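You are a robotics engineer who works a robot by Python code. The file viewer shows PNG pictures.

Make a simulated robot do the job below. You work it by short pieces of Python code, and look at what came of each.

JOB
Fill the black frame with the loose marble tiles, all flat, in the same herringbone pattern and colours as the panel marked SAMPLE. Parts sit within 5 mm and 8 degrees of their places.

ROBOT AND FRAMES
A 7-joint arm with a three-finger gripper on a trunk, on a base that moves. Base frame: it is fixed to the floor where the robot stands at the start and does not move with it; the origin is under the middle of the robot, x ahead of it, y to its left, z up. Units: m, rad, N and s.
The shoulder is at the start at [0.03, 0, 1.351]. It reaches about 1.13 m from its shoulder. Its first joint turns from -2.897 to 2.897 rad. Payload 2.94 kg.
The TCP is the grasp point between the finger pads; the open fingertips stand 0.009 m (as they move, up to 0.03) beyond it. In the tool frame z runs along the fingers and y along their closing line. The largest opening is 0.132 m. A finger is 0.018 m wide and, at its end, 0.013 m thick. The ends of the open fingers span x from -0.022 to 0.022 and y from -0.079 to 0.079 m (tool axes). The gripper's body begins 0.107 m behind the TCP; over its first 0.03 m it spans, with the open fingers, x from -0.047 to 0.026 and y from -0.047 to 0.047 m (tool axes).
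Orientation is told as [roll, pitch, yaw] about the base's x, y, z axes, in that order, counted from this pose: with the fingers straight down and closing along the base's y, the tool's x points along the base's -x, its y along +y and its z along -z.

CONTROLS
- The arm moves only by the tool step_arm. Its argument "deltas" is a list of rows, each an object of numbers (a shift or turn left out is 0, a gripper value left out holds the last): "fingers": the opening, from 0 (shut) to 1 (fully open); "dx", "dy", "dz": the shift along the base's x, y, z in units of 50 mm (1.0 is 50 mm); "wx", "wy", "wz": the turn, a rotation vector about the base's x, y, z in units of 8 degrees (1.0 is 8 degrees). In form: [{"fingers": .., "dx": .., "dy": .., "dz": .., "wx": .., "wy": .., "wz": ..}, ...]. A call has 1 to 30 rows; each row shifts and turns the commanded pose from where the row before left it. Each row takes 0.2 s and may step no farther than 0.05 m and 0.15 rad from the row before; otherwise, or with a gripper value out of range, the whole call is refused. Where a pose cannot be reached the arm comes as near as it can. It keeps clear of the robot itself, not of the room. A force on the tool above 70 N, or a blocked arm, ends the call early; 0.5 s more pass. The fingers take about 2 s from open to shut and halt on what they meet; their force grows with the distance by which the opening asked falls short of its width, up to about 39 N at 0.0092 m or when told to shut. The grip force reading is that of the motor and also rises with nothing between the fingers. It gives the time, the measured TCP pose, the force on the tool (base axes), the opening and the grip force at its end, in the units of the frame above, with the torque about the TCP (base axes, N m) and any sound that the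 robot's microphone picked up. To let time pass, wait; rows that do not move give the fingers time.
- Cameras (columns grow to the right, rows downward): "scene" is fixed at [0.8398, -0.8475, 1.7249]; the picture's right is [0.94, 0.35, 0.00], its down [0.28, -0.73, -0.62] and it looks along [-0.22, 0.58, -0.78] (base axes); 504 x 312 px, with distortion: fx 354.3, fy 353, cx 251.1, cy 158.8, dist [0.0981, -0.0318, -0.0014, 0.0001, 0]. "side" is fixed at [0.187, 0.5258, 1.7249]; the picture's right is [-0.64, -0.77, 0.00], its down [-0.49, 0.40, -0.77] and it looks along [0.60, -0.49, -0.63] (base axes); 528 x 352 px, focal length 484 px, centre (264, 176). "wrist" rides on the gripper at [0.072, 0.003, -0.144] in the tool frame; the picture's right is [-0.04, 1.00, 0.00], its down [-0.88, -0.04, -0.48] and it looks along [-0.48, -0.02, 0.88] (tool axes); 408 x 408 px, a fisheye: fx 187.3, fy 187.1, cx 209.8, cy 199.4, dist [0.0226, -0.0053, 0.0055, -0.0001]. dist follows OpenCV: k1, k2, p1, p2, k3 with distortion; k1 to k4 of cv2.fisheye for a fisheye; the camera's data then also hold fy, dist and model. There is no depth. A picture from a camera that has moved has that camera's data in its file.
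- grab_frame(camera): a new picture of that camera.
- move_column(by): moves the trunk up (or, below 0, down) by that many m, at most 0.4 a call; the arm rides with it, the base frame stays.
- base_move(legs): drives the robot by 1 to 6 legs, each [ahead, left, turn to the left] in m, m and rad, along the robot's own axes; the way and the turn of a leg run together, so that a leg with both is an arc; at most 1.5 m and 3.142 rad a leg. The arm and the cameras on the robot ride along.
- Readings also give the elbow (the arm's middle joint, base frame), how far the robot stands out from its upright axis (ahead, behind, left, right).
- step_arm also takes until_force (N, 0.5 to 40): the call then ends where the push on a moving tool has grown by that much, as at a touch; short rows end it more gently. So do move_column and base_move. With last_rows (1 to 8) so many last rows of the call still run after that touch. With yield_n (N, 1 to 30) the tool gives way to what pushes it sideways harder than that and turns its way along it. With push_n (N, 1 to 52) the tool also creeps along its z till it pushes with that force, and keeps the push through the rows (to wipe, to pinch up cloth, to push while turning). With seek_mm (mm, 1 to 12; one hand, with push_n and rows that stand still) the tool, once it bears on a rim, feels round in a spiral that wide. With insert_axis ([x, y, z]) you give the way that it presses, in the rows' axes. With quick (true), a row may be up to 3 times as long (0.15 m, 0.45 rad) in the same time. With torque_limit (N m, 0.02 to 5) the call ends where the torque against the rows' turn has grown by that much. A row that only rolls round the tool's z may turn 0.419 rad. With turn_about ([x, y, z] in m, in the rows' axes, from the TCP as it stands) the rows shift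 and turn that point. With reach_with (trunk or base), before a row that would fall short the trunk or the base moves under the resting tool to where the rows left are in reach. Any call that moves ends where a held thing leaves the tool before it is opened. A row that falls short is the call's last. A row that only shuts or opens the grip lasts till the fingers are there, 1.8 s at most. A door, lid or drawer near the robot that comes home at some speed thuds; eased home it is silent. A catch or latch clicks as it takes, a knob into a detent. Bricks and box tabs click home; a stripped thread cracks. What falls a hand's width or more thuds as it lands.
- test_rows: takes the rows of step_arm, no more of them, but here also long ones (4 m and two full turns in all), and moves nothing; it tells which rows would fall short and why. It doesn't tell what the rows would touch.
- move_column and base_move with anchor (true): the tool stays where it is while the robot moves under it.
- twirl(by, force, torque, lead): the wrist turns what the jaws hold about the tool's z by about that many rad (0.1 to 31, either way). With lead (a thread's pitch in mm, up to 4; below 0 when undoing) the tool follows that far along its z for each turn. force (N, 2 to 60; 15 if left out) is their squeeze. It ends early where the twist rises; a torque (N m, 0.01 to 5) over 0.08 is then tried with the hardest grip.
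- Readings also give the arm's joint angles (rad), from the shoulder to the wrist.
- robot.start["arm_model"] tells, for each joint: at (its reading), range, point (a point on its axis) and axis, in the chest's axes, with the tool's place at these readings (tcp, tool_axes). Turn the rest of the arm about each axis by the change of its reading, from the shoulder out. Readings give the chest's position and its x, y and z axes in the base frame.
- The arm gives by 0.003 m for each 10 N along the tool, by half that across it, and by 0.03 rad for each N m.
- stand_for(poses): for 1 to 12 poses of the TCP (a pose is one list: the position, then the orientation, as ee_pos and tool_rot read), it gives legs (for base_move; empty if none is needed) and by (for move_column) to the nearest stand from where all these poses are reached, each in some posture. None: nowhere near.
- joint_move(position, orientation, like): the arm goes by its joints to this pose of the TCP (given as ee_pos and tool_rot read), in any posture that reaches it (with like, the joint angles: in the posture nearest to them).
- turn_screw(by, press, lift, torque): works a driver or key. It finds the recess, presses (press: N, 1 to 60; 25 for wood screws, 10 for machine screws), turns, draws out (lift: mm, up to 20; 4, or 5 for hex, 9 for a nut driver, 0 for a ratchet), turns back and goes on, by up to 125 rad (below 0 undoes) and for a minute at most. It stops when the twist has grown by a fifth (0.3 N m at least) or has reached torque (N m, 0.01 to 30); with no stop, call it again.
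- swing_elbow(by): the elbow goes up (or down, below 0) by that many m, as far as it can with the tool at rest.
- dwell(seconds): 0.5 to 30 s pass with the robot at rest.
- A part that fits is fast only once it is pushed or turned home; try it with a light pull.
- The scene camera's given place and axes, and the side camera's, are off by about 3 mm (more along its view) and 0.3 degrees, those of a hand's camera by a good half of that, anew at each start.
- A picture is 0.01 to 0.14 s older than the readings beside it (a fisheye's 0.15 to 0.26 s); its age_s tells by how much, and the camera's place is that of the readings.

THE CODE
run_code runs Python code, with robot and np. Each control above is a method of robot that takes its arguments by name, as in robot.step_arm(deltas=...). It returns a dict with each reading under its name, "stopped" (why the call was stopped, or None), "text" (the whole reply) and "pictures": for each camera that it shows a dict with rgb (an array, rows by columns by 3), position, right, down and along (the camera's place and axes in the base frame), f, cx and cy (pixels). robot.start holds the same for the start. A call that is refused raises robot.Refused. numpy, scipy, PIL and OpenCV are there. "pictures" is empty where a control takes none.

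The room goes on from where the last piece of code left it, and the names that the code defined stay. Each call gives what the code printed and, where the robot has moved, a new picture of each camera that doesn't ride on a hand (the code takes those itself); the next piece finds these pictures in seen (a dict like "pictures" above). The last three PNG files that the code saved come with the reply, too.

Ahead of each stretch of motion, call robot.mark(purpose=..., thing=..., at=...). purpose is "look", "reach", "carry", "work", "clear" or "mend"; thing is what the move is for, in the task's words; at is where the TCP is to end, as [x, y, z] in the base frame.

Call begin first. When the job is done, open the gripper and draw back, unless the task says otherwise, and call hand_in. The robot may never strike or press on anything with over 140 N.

Request:
begin()

```text
The code runs in /workdir/runs/start0.
clock: 0.0
ee_pos: [0.3356, -0.4079, 1.2035]
tool_rot: [0.002, 0.002, 0.001]
force: [-0.1, 0.4, 0.1]
wrist_torque: [0.02, 0.02, 0.03]
finger_gap: 0.1319
gripper_force: 0.1
joint angles: [0.929, 0.058, 0.578, 1.698, 0.002, 0.806, -0.93]
elbow: [0.1361, -0.1423, 1.731]
trunk travel left (down, up): [-0.415, 0.125]
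robot x, y, heading: [0.0007, -0.0011, -0.006]
stands out: [0.401, 0.27, 0.27, 0.496]
chest position: [0.0027, -0.0018, 1.3495]
chest axes: [[1.0, 0.0, -0.0027], [0.0, 1.0, 0.0019], [0.0027, -0.0019, 1.0]]
at 0 s; pictures: scene, side
```

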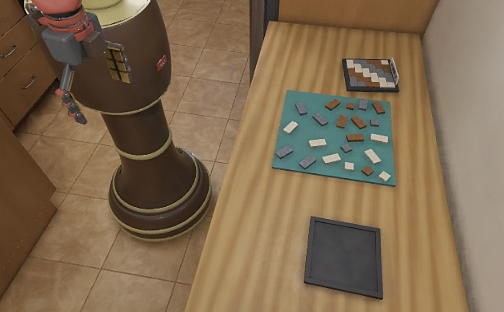

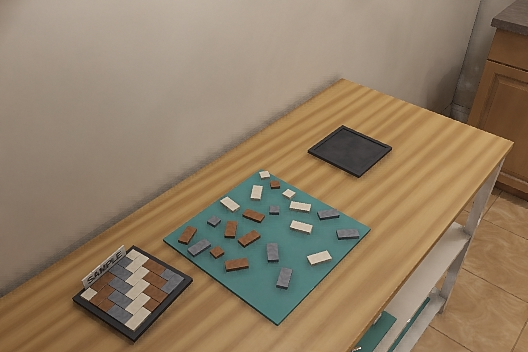

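```python
import cv2, json
from PIL import Image
s=robot.start
for k,v in s.items():
    if k!='pictures': print(k, v)
for k,p in s['pictures'].items():
    print(k,{a:(b if a!='rgb' else b.shape) for a,b in p.items()})
def save(name,rgb,box=None,sc=1):
    im=rgb if box is None else rgb[box[1]:box[3],box[0]:box[2]]
    im=cv2.resize(im,None,fx=sc,fy=sc,interpolation=cv2.INTER_CUBIC)
    Image.fromarray(im).save(name)
save('a.png',s['pictures']['side']['rgb'],(60,110,400,352),4)
save('b.png',s['pictures']['scene']['rgb'],(260,45,420,312),5)
w=robot.grab_frame(camera='wrist')
print({a:(b if a!='pictures' else 0) for a,b in w.items()})
save('c.png',w['pictures']['wrist']['rgb'],None,2)
```

```text
stopped None
text clock: 0.0
ee_pos: [0.3356, -0.4079, 1.2035]
tool_rot: [0.002, 0.002, 0.001]
force: [-0.1, 0.4, 0.1]
wrist_torque: [0.02, 0.02, 0.03]
finger_gap: 0.1319
gripper_force: 0.1
joint angles: [0.929, 0.058, 0.578, 1.698, 0.002, 0.806, -0.93]
elbow: [0.1361, -0.1423, 1.731]
trunk travel left (down, up): [-0.415, 0.125]
robot x, y, heading: [0.0007, -0.0011, -0.006]
stands out: [0.401, 0.27, 0.27, 0.496]
chest position: [0.0027, -0.0018, 1.3495]
chest axes: [[1.0, 0.0, -0.0027], [0.0, 1.0, 0.0019], [0.0027, -0.0019, 1.0]]
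clock 0.0
ee_pos [0.3356, -0.4079, 1.2035]
tool_rot [0.002, 0.002, 0.001]
force [-0.1, 0.4, 0.1]
wrist_torque [0.02, 0.02, 0.03]
finger_gap 0.1319
gripper_force 0.1
joint angles [0.929, 0.058, 0.578, 1.698, 0.002, 0.806, -0.93]
elbow [0.1361, -0.1423, 1.731]
trunk travel left (down, up) [-0.415, 0.125]
robot x, y, heading [0.0007, -0.0011, -0.006]
stands out [0.401, 0.27, 0.27, 0.496]
chest position [0.0027, -0.0018, 1.3495]
chest axes [[1.0, 0.0, -0.0027], [0.0, 1.0, 0.0019], [0.0027, -0.0019, 1.0]]
arm_model {'at': [0.92921, 0.05742, 0.57701, 1.6989, 0.00087, 0.80652, -0.92991], 'range': [[-2.86234, 2.86234], [-1.46608, 2.05949], [-0.45379, 1.65806], [0.03491, 2.56563], [-2.86234, 2.86234], [-2.00713, 2.00713], [-3.00197, 3.00197]], 'point': [[0.0269, 0.0022, -0.1769], [0.0264, 0.0025, 0.0011], [0.0335, -0.0073, 0.2244], [0.1324, -0.14, 0.3804], [0.2069, -0.2397, 0.3196], [0.3289, -0.4026, 0.1263], [0.3292, -0.4028, 0.0563]], 'axis': [[0.0027, -0.0019, -1.0], [0.8011, 0.5985, 0.001], [0.8011, 0.5985, 0.001], [0.8011, 0.5985, 0.001], [0.4346, -0.5806, -0.6884], [0.8015, 0.598, 0.0017], [0.0043, -0.0029, -1.0]], 'slides': [False, False, False, False, False, False, False], 'tcp': [0.3301, -0.4034, -0.1416], 'tool_axes': [[-1.0, 0.0, -0.0043], [0.0, 1.0, -0.0029], [0.0043, -0.0029, -1.0]]}
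scene {'position': array([ 0.8398, -0.8475,  1.7249]), 'right': array([0.9355, 0.3532, 0.    ]), 'down': array([ 0.2767, -0.7328, -0.6217]), 'along': array([-0.2196,  0.5816, -0.7833]), 'f': 354.3, 'cx': 251.1, 'cy': 158.8, 'fy': 353.0, 'dist': array([ 0.0981, -0.0318, -0.0014,  0.0001,  0.    ]), 'model': 'radial', 'age_s': 0.133, 'rgb': (312, 504, 3)}
wrist {'position': array([ 0.2633, -0.4048,  1.3487]), 'right': array([4.310e-02, 9.991e-01, 8.000e-04]), 'down': array([ 0.88  , -0.0384,  0.4734]), 'along': array([ 0.473 , -0.0198, -0.8808]), 'f': 187.3, 'cx': 209.8, 'cy': 199.4, 'fy': 187.1, 'dist': array([ 0.0226, -0.0053,  0.0055, -0.0001]), 'model': 'fisheye', 'age_s': 0.216, 'rgb': (408, 408, 3)}
side {'position': array([0.187 , 0.5258, 1.7249]), 'right': array([-0.6351, -0.7724,  0.    ]), 'down': array([-0.49  ,  0.4029, -0.773 ]), 'along': array([ 0.5971, -0.4909, -0.6344]), 'f': 483.6, 'cx': 264.0, 'cy': 176.0, 'age_s': 0.107, 'rgb': (352, 528, 3)}
{'stopped': None, 'text': 'taken', 'taken': '', 'pictures': 0}
at 0 s; pictures: a.png, b.png, c.png
```

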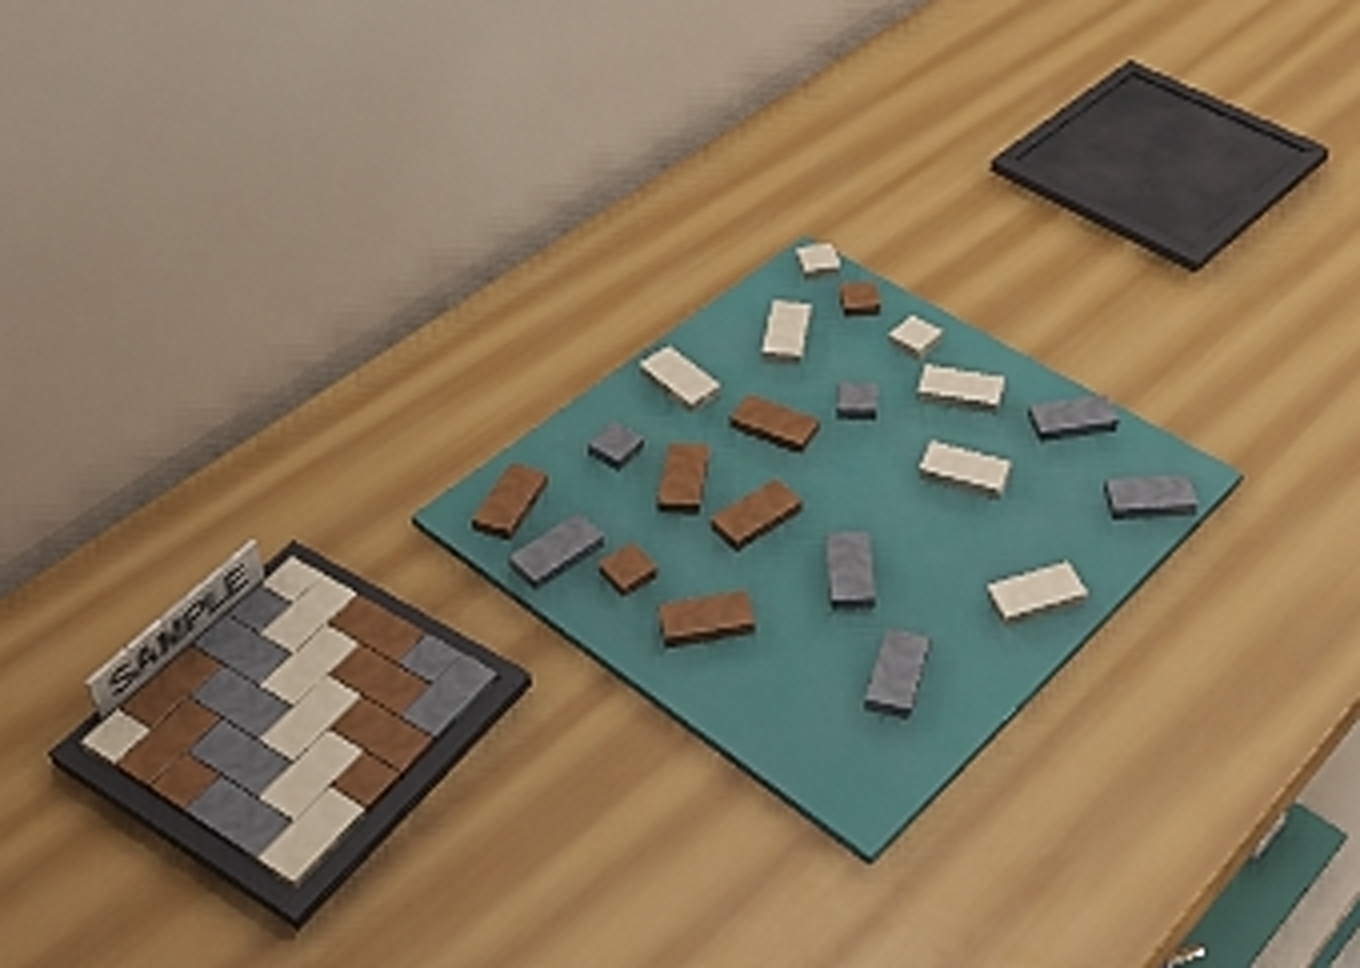

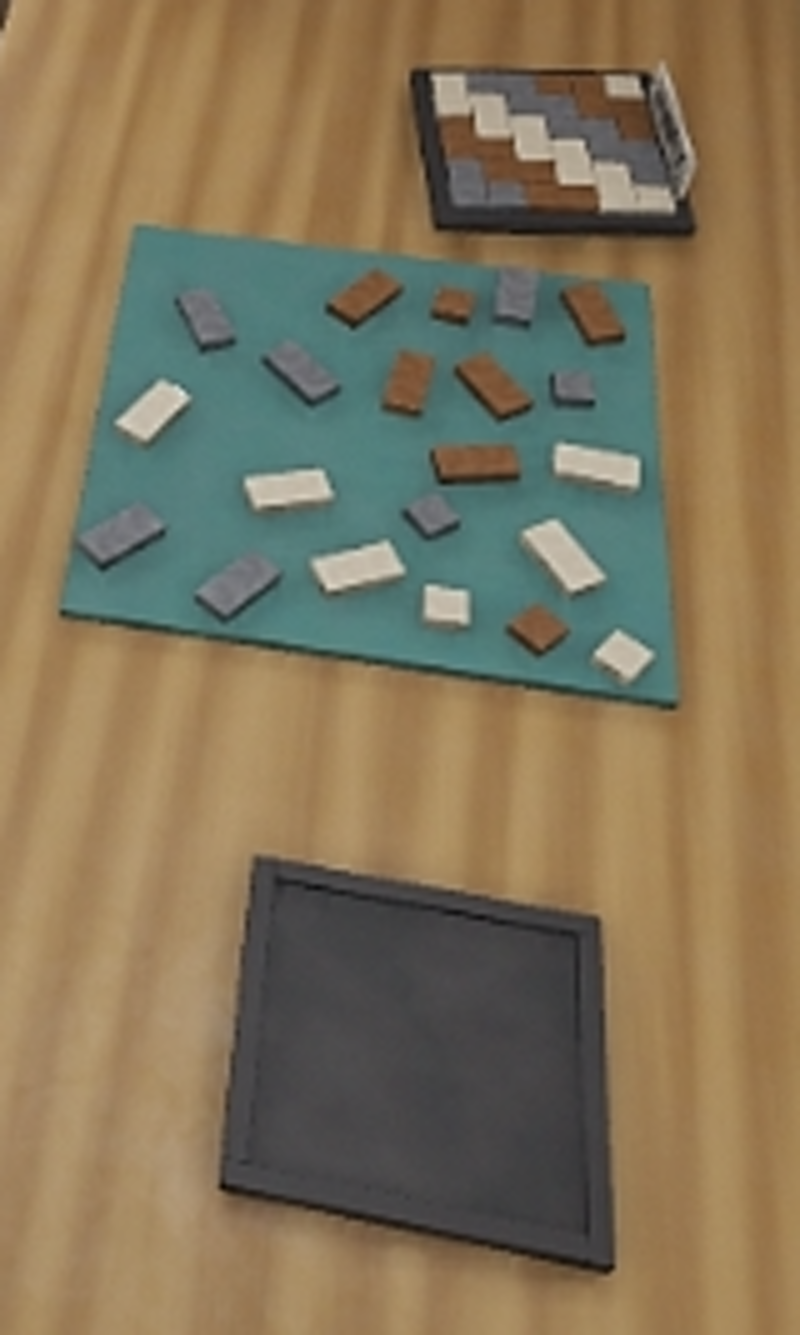

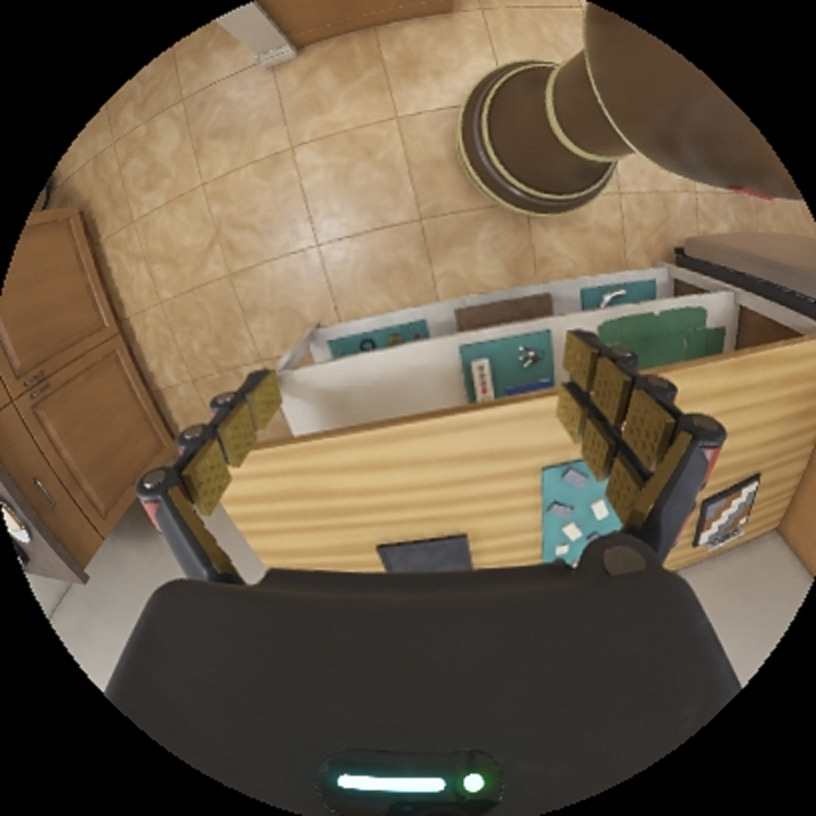

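```python
from scipy.spatial.transform import Rotation as Rot
from scipy.optimize import least_squares
def camR(c): 
    R=np.array([c['right'],c['down'],c['along']],float)
    U,_,Vt=np.linalg.svd(R); return U@Vt
def proj(c,P):
    P=np.atleast_2d(np.array(P,float))
    X=(P-np.array(c['position']))@camR(c).T
    fx=c['f']; fy=c.get('fy',fx)
    m=c.get('model',None)
    if m=='fisheye':
        r=np.hypot(X[:,0],X[:,1]); th=np.arctan2(r,X[:,2]); k=c['dist']
        td=th*(1+k[0]*th**2+k[1]*th**4+k[2]*th**6+k[3]*th**8)
        s=td/np.maximum(r,1e-12); x=X[:,0]*s; y=X[:,1]*s
    else:
        x=X[:,0]/X[:,2]; y=X[:,1]/X[:,2]
        if m=='radial':
            k1,k2,p1,p2,k3=c['dist']; r2=x*x+y*y; d=1+k1*r2+k2*r2**2+k3*r2**3
            x,y=x*d+2*p1*x*y+p2*(r2+2*x*x), y*d+p1*(r2+2*y*y)+2*p2*x*y
    return np.stack([fx*x+c['cx'],fy*y+c['cy']],1)
def ray(c,uv):
    uv=np.atleast_2d(np.array(uv,float)); fx=c['f']; fy=c.get('fy',fx)
    x=(uv[:,0]-c['cx'])/fx; y=(uv[:,1]-c['cy'])/fy; m=c.get('model',None)
    if m=='fisheye':
        td=np.hypot(x,y); th=td.copy(); k=c['dist']
        for _ in range(20): th=td/(1+k[0]*th**2+k[1]*th**4+k[2]*th**6+k[3]*th**8)
        s=np.sin(th)/np.maximum(td,1e-12); D=np.stack([x*s,y*s,np.cos(th)],1)
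    else:
        if m=='radial':
            k1,k2,p1,p2,k3=c['dist']; x0,y0=x.copy(),y.copy()
            for _ in range(20):
                r2=x*x+y*y; d=1+k1*r2+k2*r2**2+k3*r2**3
                x,y=(x0-2*p1*x*y-p2*(r2+2*x*x))/d,(y0-p1*(r2+2*y*y)-2*p2*x*y)/d
        D=np.stack([x,y,np.ones_like(x)],1)
    D=D@camR(c); return D/np.linalg.norm(D,axis=1)[:,None]
def hit(c,uv,z):
    D=ray(c,uv); o=np.array(c['position']); return o+D*((z-o[2])/D[:,2])[:,None]
def tri(obs):
    A=np.zeros((3,3));b=np.zeros(3)
    for c,uv in obs:
        d=ray(c,uv)[0]; M=np.eye(3)-np.outer(d,d); A+=M; b+=M@np.array(c['position'])
    P=np.linalg.solve(A,b); return P,[np.round(proj(c,P)[0]-uv,2) for c,uv in obs]
def ortho(c,z,x0,x1,y0,y1,res=0.0005,interp=cv2.INTER_CUBIC):
    # picture: up = +x, right = -y
    xs=np.arange(x1,x0,-res); ys=np.arange(y1,y0,-res)
    X,Y=np.meshgrid(xs,ys,indexing='ij')
    uv=proj(c,np.stack([X.ravel(),Y.ravel(),np.full(X.size,z)],1)).astype(np.float32)
    return cv2.remap(c['rgb'],uv[:,0].reshape(X.shape),uv[:,1].reshape(X.shape),interp)
S0=s['pictures']['side']; C0=s['pictures']['scene']; W0=s['pictures']['wrist']
A=lambda x,y:np.array([(x+.5)/4-.5+60,(y+.5)/4-.5+110]); B=lambda x,y:np.array([(x+.5)/5-.5+260,(y+.5)/5-.5+45])
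pairs={'mat near-left':(A(871,858),B(135,226)),'mat far-left':(A(413,517),B(650,285)),'mat far-right':(A(805,236),B(678,702)),'mat near-right':(A(1243,474),B(61,609)),
'fr nl':(A(1196,262),B(255,856)),'fr fl':(A(992,163),B(599,917)),'fr fr':(A(1131,60),B(614,1266)),'fr nr':(A(1328,151),B(220,1184)),
's nl':(A(297,921),B(412,69)),'s nr':(A(531,676),B(435,224)),'s fr':(A(294,541),B(695,228))}
for k,(a,b) in pairs.items():
    P,e=tri([(S0,a),(C0,b)]); print(k,P.round(4),e)
```

```text
mat near-left [0.6082 0.1408 0.8645] [array([1.28, 0.72]), array([ 0.8, -0.2])]
mat far-left [0.9624 0.2017 0.8661] [array([0.78, 0.65]), array([ 0.71, -0.33])]
mat far-right [ 1.0234 -0.1526  0.8665] [array([0.61, 0.46]), array([ 0.78, -0.25])]
mat near-right [ 0.6698 -0.214   0.8655] [array([0.66, 0.27]), array([ 0.56, -0.08])]
fr nl [ 0.8235 -0.3412  0.8715] [array([0.68, 0.32]), array([ 0.76, -0.14])]
fr fl [ 0.9996 -0.3117  0.8709] [array([0.38, 0.25]), array([ 0.53, -0.13])]
fr fr [ 1.0286 -0.4908  0.8728] [array([0.27, 0.16]), array([ 0.44, -0.08])]
fr nr [ 0.8518 -0.5191  0.8693] [array([0.5, 0.2]), array([ 0.66, -0.09])]
s nl [0.7573 0.3851 0.8705] [array([1.28, 0.95]), array([ 0.78, -0.37])]
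s nr [0.8119 0.213  0.8692] [array([1.41, 1.02]), array([ 1.05, -0.44])]
s fr [0.9839 0.2677 0.8712] [array([1.21, 1.03]), array([ 1.07, -0.54])]
at 0 s; pictures: none, as the robot has not moved
```

```python
o1=ortho(S0,0.874,0.72,1.02,0.18,0.48,0.0004); o2=ortho(C0,0.874,0.72,1.02,0.18,0.48,0.0004)
Image.fromarray(np.hstack([o1,o2])).save('a.png')
o1=ortho(S0,0.874,0.58,1.06,-0.24,0.24,0.0006); o2=ortho(C0,0.874,0.58,1.06,-0.24,0.24,0.0006)
Image.fromarray(np.hstack([o1,o2])).save('b.png')
o1=ortho(S0,0.871,0.78,1.08,-0.56,-0.26,0.0004); o2=ortho(C0,0.871,0.78,1.08,-0.56,-0.26,0.0004)
Image.fromarray(np.clip(np.hstack([o1,o2])*1.8,0,255).astype(np.uint8)).save('c.png')
for uv in [(270,20),(250,85),(186,311)]: print(hit(C0,uv,0.86))
for uv in [(422,36),(468,310)]: print(hit(C0,uv,0.86))
for uv in [(513,142),(342,79),(340,351)]: print(hit(S0,uv,0.86))
```

```text
[[0.3974439  0.56109377 0.86      ]]
[[0.46943409 0.12184198 0.86      ]]
[[ 0.615712   -0.67619566  0.86      ]]
[[1.028453   0.65137265 0.86      ]]
[[ 1.20965752 -0.44204345  0.86      ]]
[[ 0.64109426 -0.84145921  0.86      ]]
[[ 1.25687248 -0.7306032   0.86      ]]
[[0.48973692 0.08440432 0.86      ]]
at 0 s; pictures: a.png, b.png, c.png
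```

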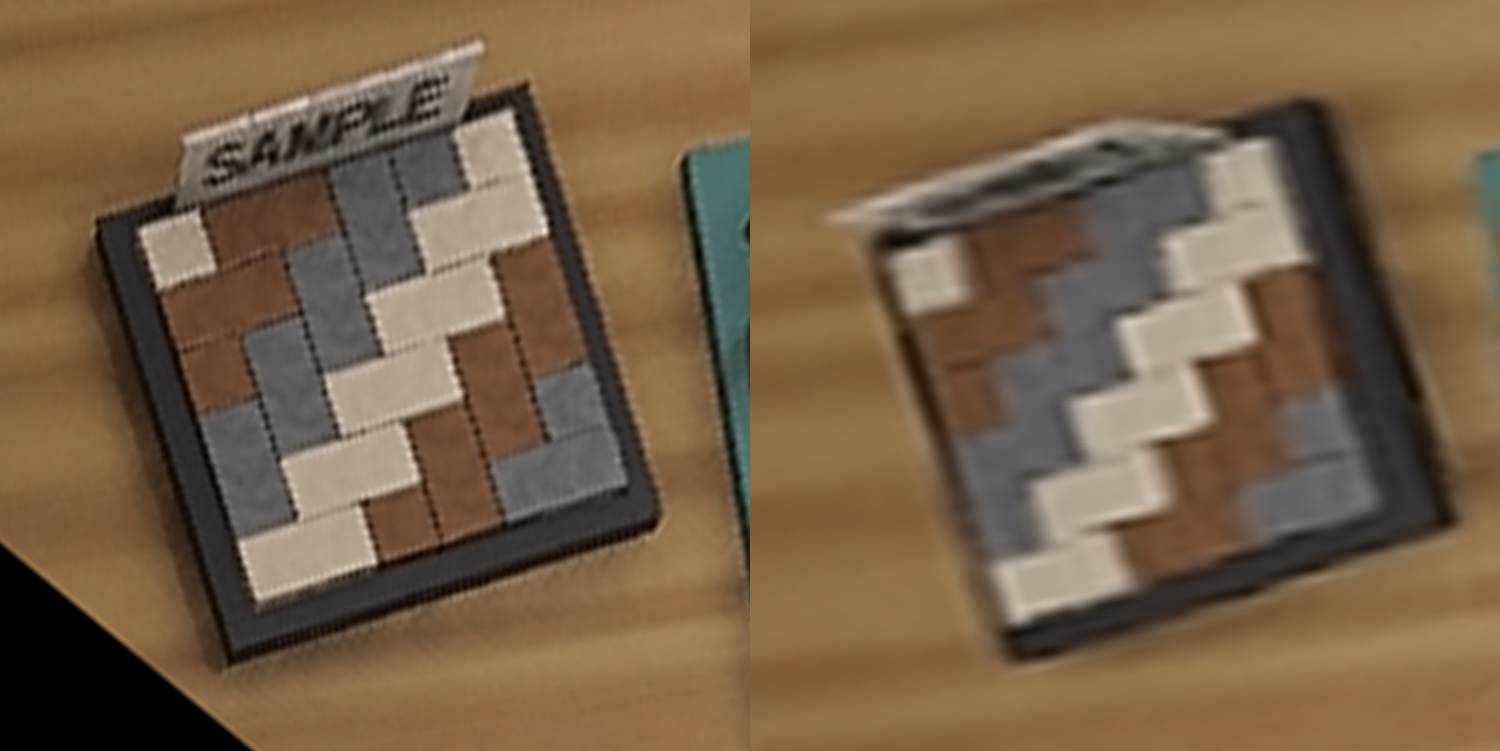

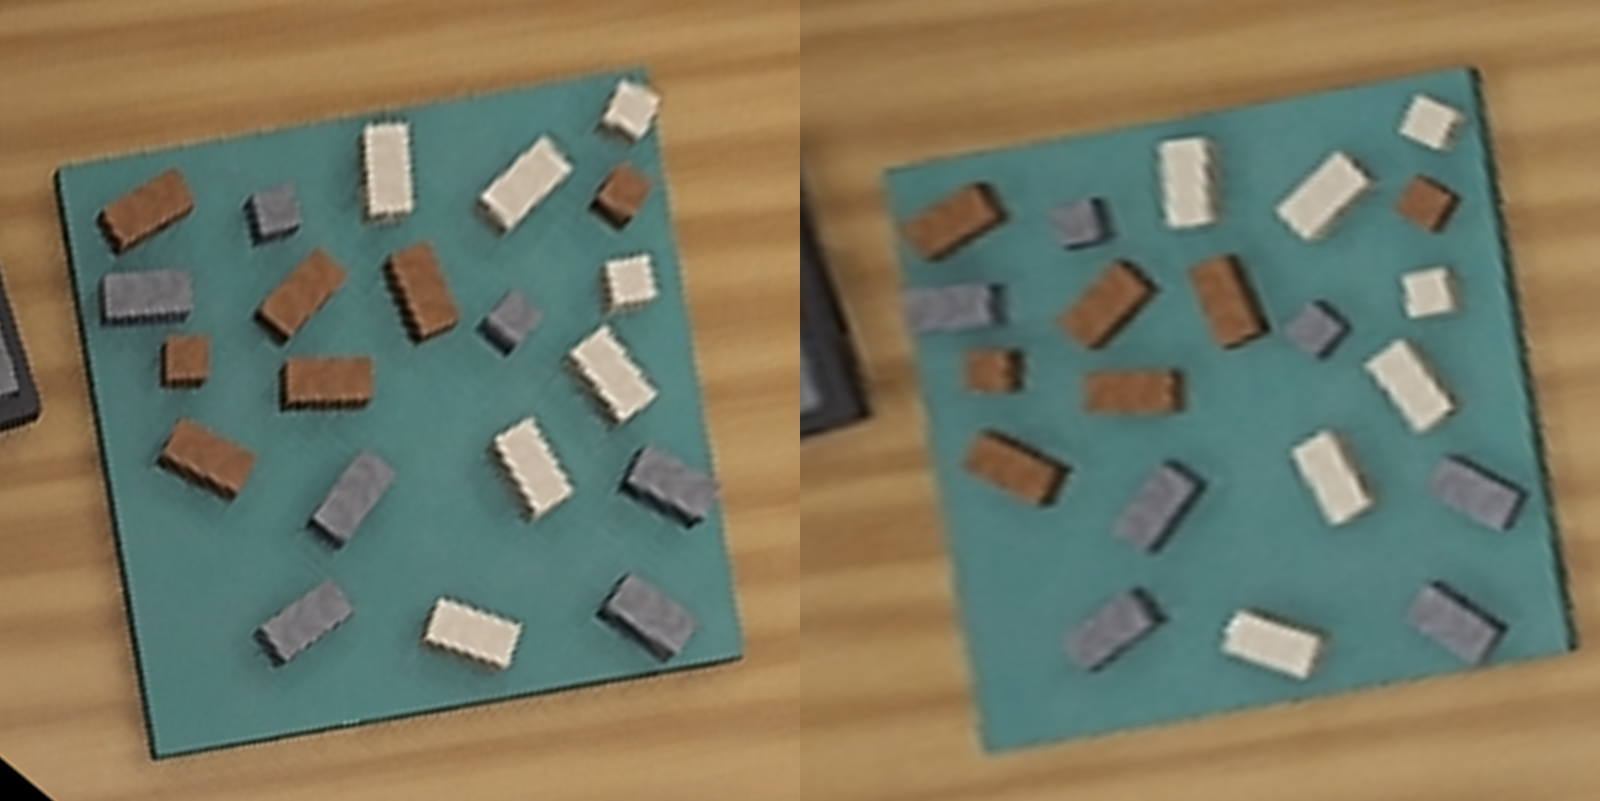

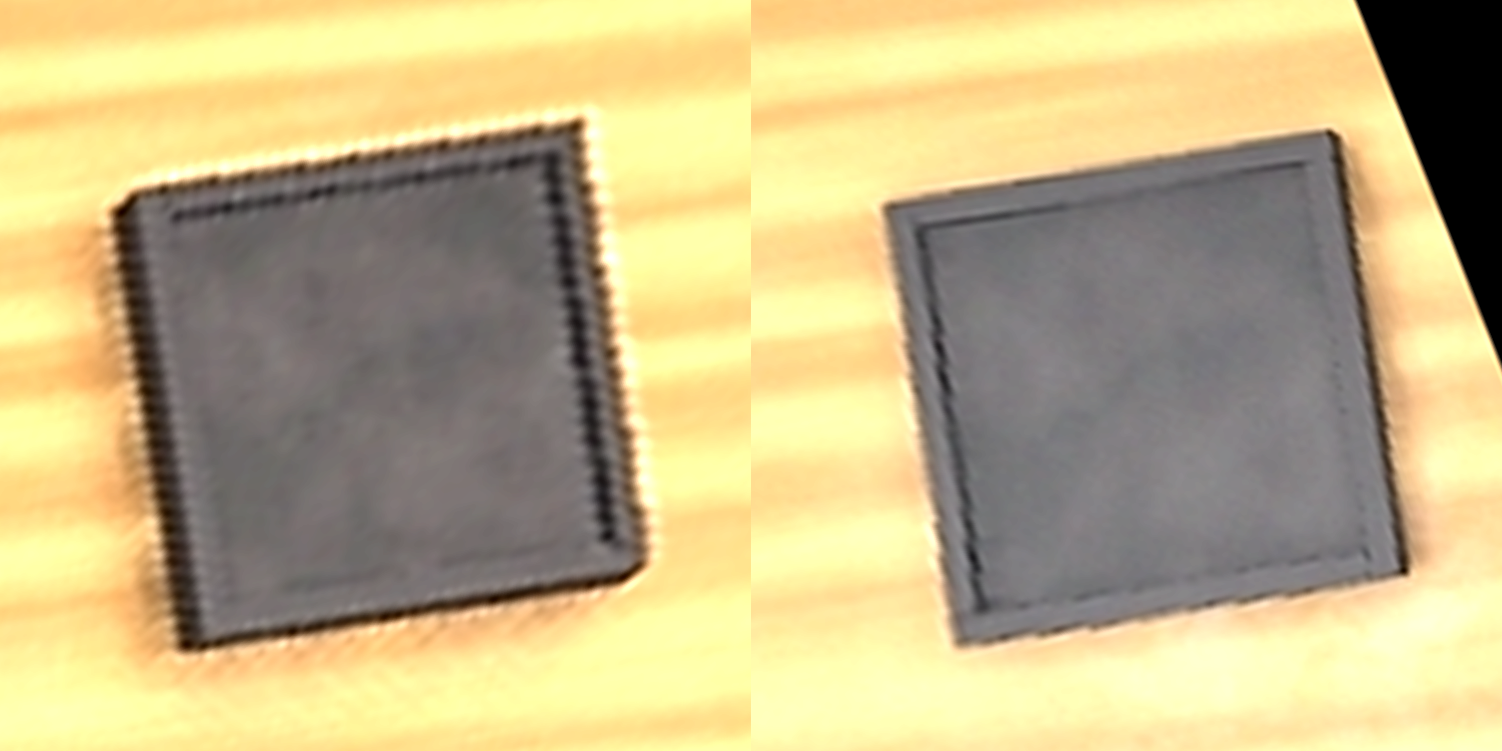

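```python
# rough tiles from the top-down views (px in side ortho, px in scene ortho)
T0=[('B','L',(146,208),(152,222),28),('G','S',(276,210),(277,223),10),('W','L',(388,168),(385,182),91),('W','L',(527,182),(522,196),43),('W','S',(631,108),(628,122),-25),('B','S',(624,190),(623,203),-33),
('G','L',(148,293),(148,307),2),('B','L',(303,293),(303,306),48),('B','L',(425,288),(423,302),110),('G','S',(514,317),(513,330),50),('W','S',(631,279),(627,292),8),
('B','S',(187,356),(188,370),0),('B','L',(330,378),(329,391),0),('W','L',(614,373),(609,387),125),('B','L',(209,456),(212,469),-27),('G','L',(355,496),(355,508),55),('W','L',(533,466),(531,478),115),('G','L',(675,482),(674,494),-27),
('G','L',(307,618),(311,631),37),('W','L',(474,631),(473,644),-17),('G','L',(651,613),(653,624),-33)]
tiles=[]
for col,kind,a,b,ang in T0:
    pa=np.array([1.06-a[1]*0.0006,0.24-a[0]*0.0006,0.874]); pb=np.array([1.06-b[1]*0.0006,0.24-b[0]*0.0006,0.874])
    P,e=tri([(S0,proj(S0,pa)[0]),(C0,proj(C0,pb)[0])])
    tiles.append(dict(col=col,kind=kind,p=P,ang=np.radians(ang-90)))
    print(len(tiles)-1,col,kind,P.round(4),ang-90)
poses=[[0.932,0.152,0.90,0,0,0.2],[0.992,-0.138,0.90,0,0,0.2],[0.955,0.008,0.9,0,0,0],[0.686,0.055,0.9,0,0,0],[0.69,-0.15,0.9,0,0,0],[1.005,-0.47,0.9,0,0,0.17],[0.87,-0.495,0.9,0,0,0.17],[1.005,-0.47,0.96,0,0,1.7],[0.932,0.152,0.96,0,0,0.2],[0.992,-0.138,0.96,0,0,0.2]]
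print(robot.stand_for(poses=poses))
```

```text
0 B L [0.93   0.152  0.8745] -62
1 G S [0.9287 0.0749 0.8757] -80
2 W L [0.953  0.0087 0.8769] 1
3 W L [ 0.9444 -0.074   0.8774] -47
4 W S [ 0.989  -0.1367  0.8766] -115
5 B S [ 0.9406 -0.1331  0.8759] -123
6 G L [0.8784 0.1516 0.8763] -88
7 B L [0.8789 0.0588 0.876 ] -42
8 B L [ 0.8814 -0.0138  0.8766] 20
9 G S [ 0.8646 -0.0674  0.8761] -40
10 W S [ 0.887  -0.1366  0.8769] -82
11 B S [0.8408 0.1281 0.876 ] -90
12 B L [0.828  0.0428 0.8763] -90
13 W L [ 0.8303 -0.1262  0.8774] 35
14 B L [0.7816 0.1144 0.8752] -117
15 G L [0.7579 0.0274 0.8758] -35
16 W L [ 0.7758 -0.0787  0.8763] 25
17 G L [ 0.7663 -0.1641  0.8759] -117
18 G L [0.6847 0.0553 0.8749] -53
19 W L [ 0.6768 -0.0438  0.8762] -107
20 G L [ 0.6885 -0.1507  0.8749] -123
{'stopped': None, 'text': 'legs: [[0.225, -0.15, 0.0]]\nby: -0.1', 'legs': [[0.225, -0.15, 0.0]], 'by': -0.1, 'pictures': {}}
at 0 s; pictures: scene, side
```

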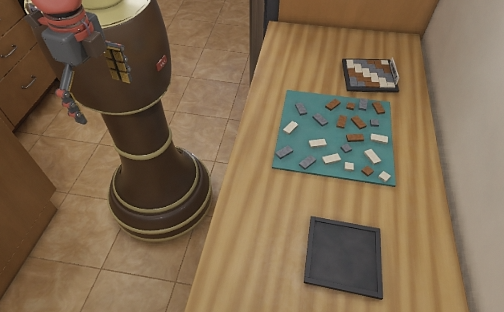

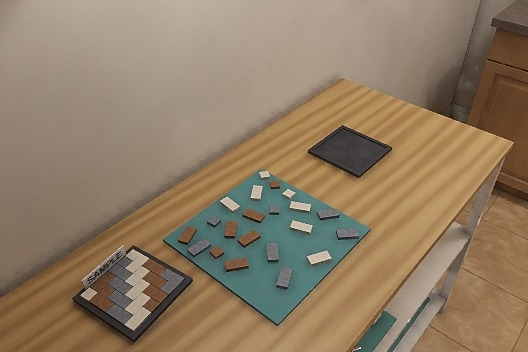

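```python
LOG=[]; PICS=[]
def show(r,keys=('stopped','clock','ee_pos','tool_rot','force','wrist_torque','finger_gap','gripper_force')):
    print({k:r.get(k) for k in keys})
robot.mark(purpose='reach',thing='loose marble tiles on the mat',at=[0.566,-0.668,1.2035])
r=robot.base_move(legs=[[0.23,-0.257,0.0]])
print(r['text']); cur=r
w=robot.grab_frame(camera='wrist')['pictures']['wrist']; PICS.append(w)
save('a.png',w['rgb'],None,2)
```

```text
clock: 2.5
ee_pos: [0.5675, -0.6639, 1.2055]
tool_rot: [0.002, 0.001, 0.003]
force: [-0.5, 0.2, 0.3]
wrist_torque: [-0.01, 0.01, 0.02]
finger_gap: 0.1319
gripper_force: 0.8
joint angles: [0.93, 0.052, 0.578, 1.703, 0.0, 0.808, -0.93]
elbow: [0.3663, -0.403, 1.7309]
trunk travel left (down, up): [-0.415, 0.125]
robot x, y, heading: [0.2329, -0.2595, 0.007]
stands out: [0.399, 0.289, 0.27, 0.494]
chest position: [0.2346, -0.2599, 1.35]
chest axes: [[1.0, 0.0016, -0.0019], [-0.0016, 1.0, 0.0011], [0.0019, -0.0011, 1.0]]
at 2 s; pictures: scene, side, a.png
```

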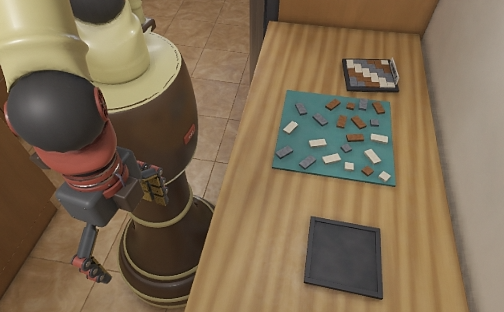

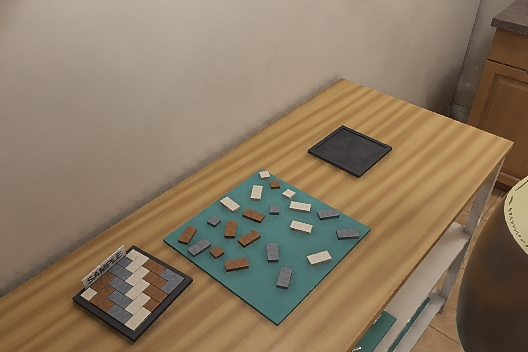

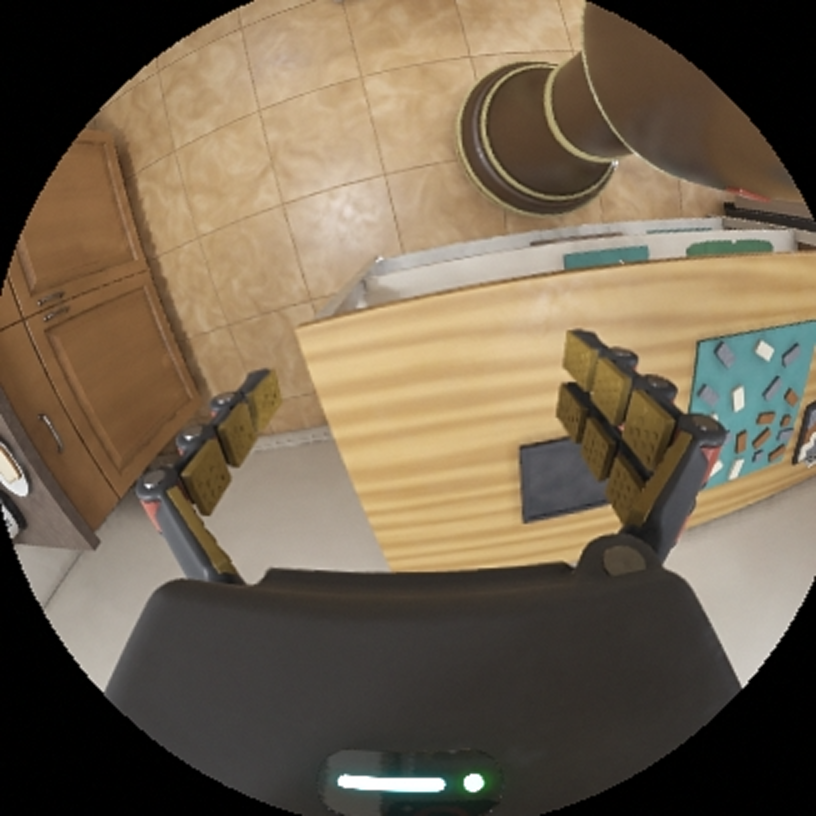

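```python
R0=np.diag([-1.,1,-1])
def rpyR(rpy): return Rot.from_euler('xyz',rpy)
def rows_from(poses,p0,r0,fing=None):
    rows=[];p=np.array(p0,float);r=r0
    for i,(q,rq) in enumerate(poses):
        d=(np.array(q)-p)/0.05; w=(rq*r.inv()).as_rotvec()/np.radians(8)
        row=dict(dx=float(d[0]),dy=float(d[1]),dz=float(d[2]),wx=float(w[0]),wy=float(w[1]),wz=float(w[2]))
        if fing is not None and fing[i] is not None: row['fingers']=float(fing[i])
        rows.append(row); p=np.array(q,float); r=rq
    return rows
p0=np.array(cur['ee_pos']); r0=rpyR(cur['tool_rot'])
for name,seq in {'a':[([0.82,-0.40,1.03],0.16),([0.93,0.152,0.96],-1.08),([0.93,0.152,0.90],-1.08),([0.989,-0.137,0.96],-0.4),([0.989,-0.137,0.90],-0.4),([1.0,-0.465,0.96],0.16),([1.0,-0.465,0.90],0.16),([1.0,-0.465,0.90],-1.41),([0.87,-0.49,0.90],-1.41),([0.87,-0.49,0.90],0.16),([0.87,-0.49,0.90],1.73),([0.68,-0.15,0.90],1.0),([0.93,0.152,0.90],2.06)]}.items():
    rows=rows_from([(p,rpyR([0,0,y])) for p,y in seq],p0,r0)
    print(robot.test_rows(deltas=rows)['text'])
```

```text
every row is in reach
at 2 s; pictures: scene, side
```

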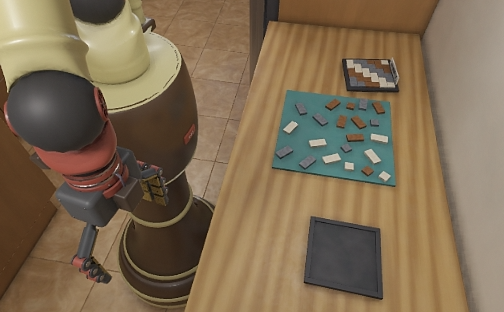

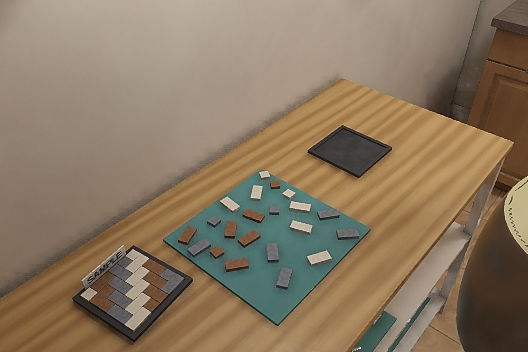

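```python
cmd=dict(p=np.array(cur['ee_pos']),r=rpyR(cur['tool_rot']),f=1.0)
def dense(pts,rad):
    pts=[np.array(p,float) for p in pts]; out=[pts[0]]
    for i in range(1,len(pts)-1):
        a,b,c=pts[i-1],pts[i],pts[i+1]
        la=np.linalg.norm(b-a); lc=np.linalg.norm(c-b)
        ra=min(rad,la*(0.5 if i>1 else 0.7)); rc=min(rad*2,lc*0.5)
        s0=b+(a-b)/max(la,1e-9)*ra; s1=b+(c-b)/max(lc,1e-9)*rc
        for t in np.linspace(0,1,12): out.append((1-t)**2*s0+2*t*(1-t)*b+t*t*s1)
    out.append(pts[-1]); return np.array(out)
def plan(pts,rend,f=None,rad=0.04,vmax=0.046,turn=(0,1),fwin=(0,1),nmin=1,ease=True):
    P=dense([cmd['p']]+list(pts),rad); sl=np.r_[0,np.cumsum(np.linalg.norm(np.diff(P,axis=0),axis=1))]; L=sl[-1]
    rv=(rend*cmd['r'].inv()).as_rotvec()
    for n in range(nmin,31):
        t=(np.arange(n)+0.5)/n
        v=np.minimum(1,np.minimum(np.arange(n)+0.6,n-np.arange(n)-0.4)/2.2) if ease else np.ones(n)
        u=np.cumsum(v)/v.sum()
        Q=np.stack([np.interp(u*L,sl,P[:,k]) for k in range(3)],1) if L>1e-9 else np.tile(P[-1],(n,1))
        a=np.clip((u-turn[0])/(turn[1]-turn[0]),0,1)
        if np.max(np.diff(np.r_[0,u]))*L<=vmax and np.max(np.diff(np.r_[0,a]))*np.linalg.norm(rv)<=0.145: break
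    else: raise Exception('too long')
    poses=[(Q[i],Rot.from_rotvec(rv*a[i])*cmd['r']) for i in range(n)]
    fing=None
    if f is not None:
        b=np.clip((u-fwin[0])/(fwin[1]-fwin[0]),0,1); fing=cmd['f']+(f-cmd['f'])*b
    return poses,fing
def run(poses,fing=None,**kw):
    global cur
    rows=rows_from(poses,cmd['p'],cmd['r'],fing)
    r=robot.step_arm(deltas=rows,**kw); cur=r
    cmd['p']=np.array(poses[-1][0],float); cmd['r']=poses[-1][1]
    if fing is not None and fing[-1] is not None: cmd['f']=float(fing[-1])
    LOG.append(dict(cmd=cmd['p'].copy(),rpy=cmd['r'].as_euler('xyz'),r={k:v for k,v in r.items() if k!='pictures'}))
    return r
def go(pts,yaw,f=None,kw={},**k):
    rend=rpyR([0,0,yaw]) if np.isscalar(yaw) else yaw
    poses,fing=plan(pts,rend,f,**k); return run(poses,fing,**kw)
def wrist():
    w=robot.grab_frame(camera='wrist')['pictures']['wrist']; w['ee']=np.array(cur['ee_pos']); w['rot']=np.array(cur['tool_rot']); w['gap']=cur['finger_gap']; PICS.append(w); return w
robot.mark(purpose='reach',thing='first loose marble tile, passing over the black frame',at=[0.89,-0.41,0.99])
r=go([[0.82,-0.53,1.04],[0.89,-0.41,0.99]],0.16,f=0.32,rad=0.1,fwin=(0,0.7))
print(r['text']); print(list(r['pictures'].keys()))
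w=wrist(); print({k:v for k,v in w.items() if k!='rgb'})
save('a.png',w['rgb'],None,3)
```

```text
clock: 6.1
ee_pos: [0.892, -0.4094, 0.9933]
tool_rot: [-0.001, 0.0, 0.157]
force: [-0.6, 0.8, 0.4]
wrist_torque: [-0.02, 0.0, 0.02]
finger_gap: 0.0424
gripper_force: 0.0
joint angles: [0.239, 0.632, 0.595, 1.262, -0.002, 0.649, -0.393]
elbow: [0.6093, -0.3434, 1.5701]
joints allow a turn about the tool's z of: [3.316, -2.618]
trunk travel left (down, up): [-0.415, 0.125]
robot x, y, heading: [0.2326, -0.2593, 0.007]
stands out: [0.72, 0.289, 0.271, 0.27]
chest position: [0.2406, -0.2582, 1.3495]
chest axes: [[1.0, 0.0017, -0.0058], [-0.0017, 1.0, 0.0003], [0.0058, -0.0003, 1.0]]
[]
{'position': array([ 0.8198, -0.418 ,  1.1367]), 'right': array([-0.1135,  0.9935, -0.0013]), 'down': array([0.8749, 0.1006, 0.4738]), 'along': array([ 0.4708,  0.0527, -0.8807]), 'f': 187.3, 'cx': 209.8, 'cy': 199.4, 'fy': 187.1, 'dist': array([ 0.0226, -0.0053,  0.0055, -0.0001]), 'model': 'fisheye', 'age_s': 0.184, 'ee': array([ 0.892 , -0.4094,  0.9933]), 'rot': array([-0.001,  0.   ,  0.157]), 'gap': 0.0424}
at 6 s; pictures: scene, side, a.png
```

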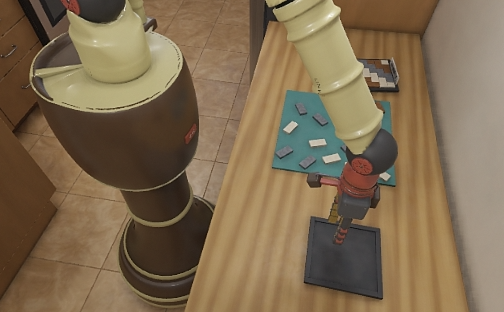

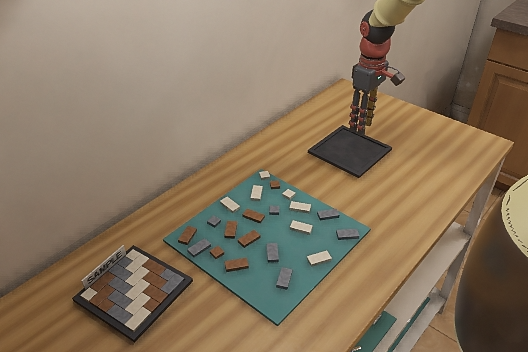

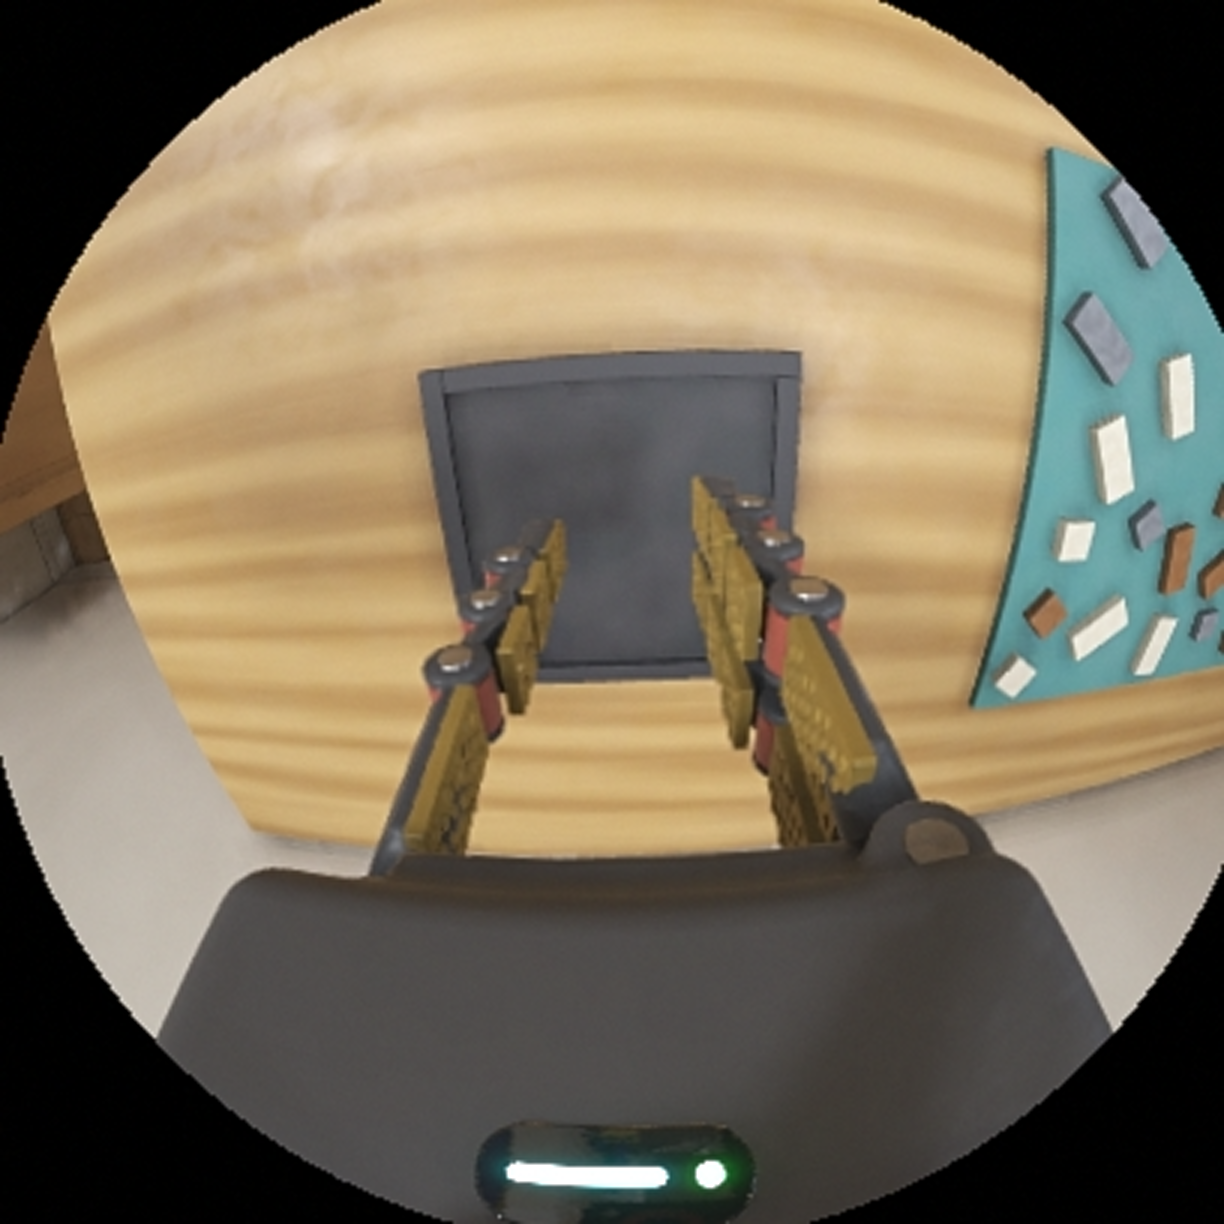

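```python
def toolR(rpy): return rpyR(rpy).as_matrix()@R0
def toolcam(w):
    R=toolR(w['rot']); c=dict(w); c['position']=R.T@(w['position']-w['ee'])
    for k in ('right','down','along'): c[k]=R.T@w[k]
    return c
for ww in PICS[-1:]:
    tc=toolcam(ww); print({k:np.round(tc[k],4) for k in ('position','right','down','along')})
def zoom(c,box,sc,pts=(),lines=(),gain=1.0):
    im=c['rgb'][box[1]:box[3],box[0]:box[2]]
    im=cv2.resize(im,None,fx=sc,fy=sc,interpolation=cv2.INTER_CUBIC)
    im=np.clip(im.astype(float)*gain,0,255).astype(np.uint8).copy()
    tf=lambda uv:(np.array(uv)-box[:2]+0.5)*sc-0.5
    for P,col in pts:
        for uv in proj(c,P): cv2.circle(im,tuple(int(round(v)) for v in tf(uv)),2,col,-1)
    for P,col in lines:
        uv=tf(proj(c,P)); cv2.polylines(im,[np.round(uv*16).astype(np.int32)],False,col,1,cv2.LINE_AA,4)
    return im
g=0.0212
pts=[]
for z,col in ((0.02,(0,0,255)),(0.025,(0,255,0)),(0.03,(255,0,0))):
    pts.append(([[0.009,-g,z],[-0.009,-g,z],[0.022,g,z],[0.004,g,z],[-0.004,g,z],[-0.022,g,z]],col))
Image.fromarray(zoom(tc,np.array([150,145,290,255]),10,pts,gain=1.3)).save('a.png')
o=ortho(w,0.871,0.80,1.06,-0.55,-0.29,0.00025)
Image.fromarray(np.clip(o*1.4,0,255).astype(np.uint8)).save('b.png')
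save('c.png',seen['side']['rgb'],(330,50,410,150),10)
```

```text
{'position': array([ 0.0727,  0.0027, -0.1434]), 'right': array([-4.32e-02,  9.99e-01,  3.00e-04]), 'down': array([-0.8799, -0.0379, -0.4738]), 'along': array([-0.4732, -0.0207,  0.8807])}
at 6 s; pictures: a.png, b.png, c.png
```

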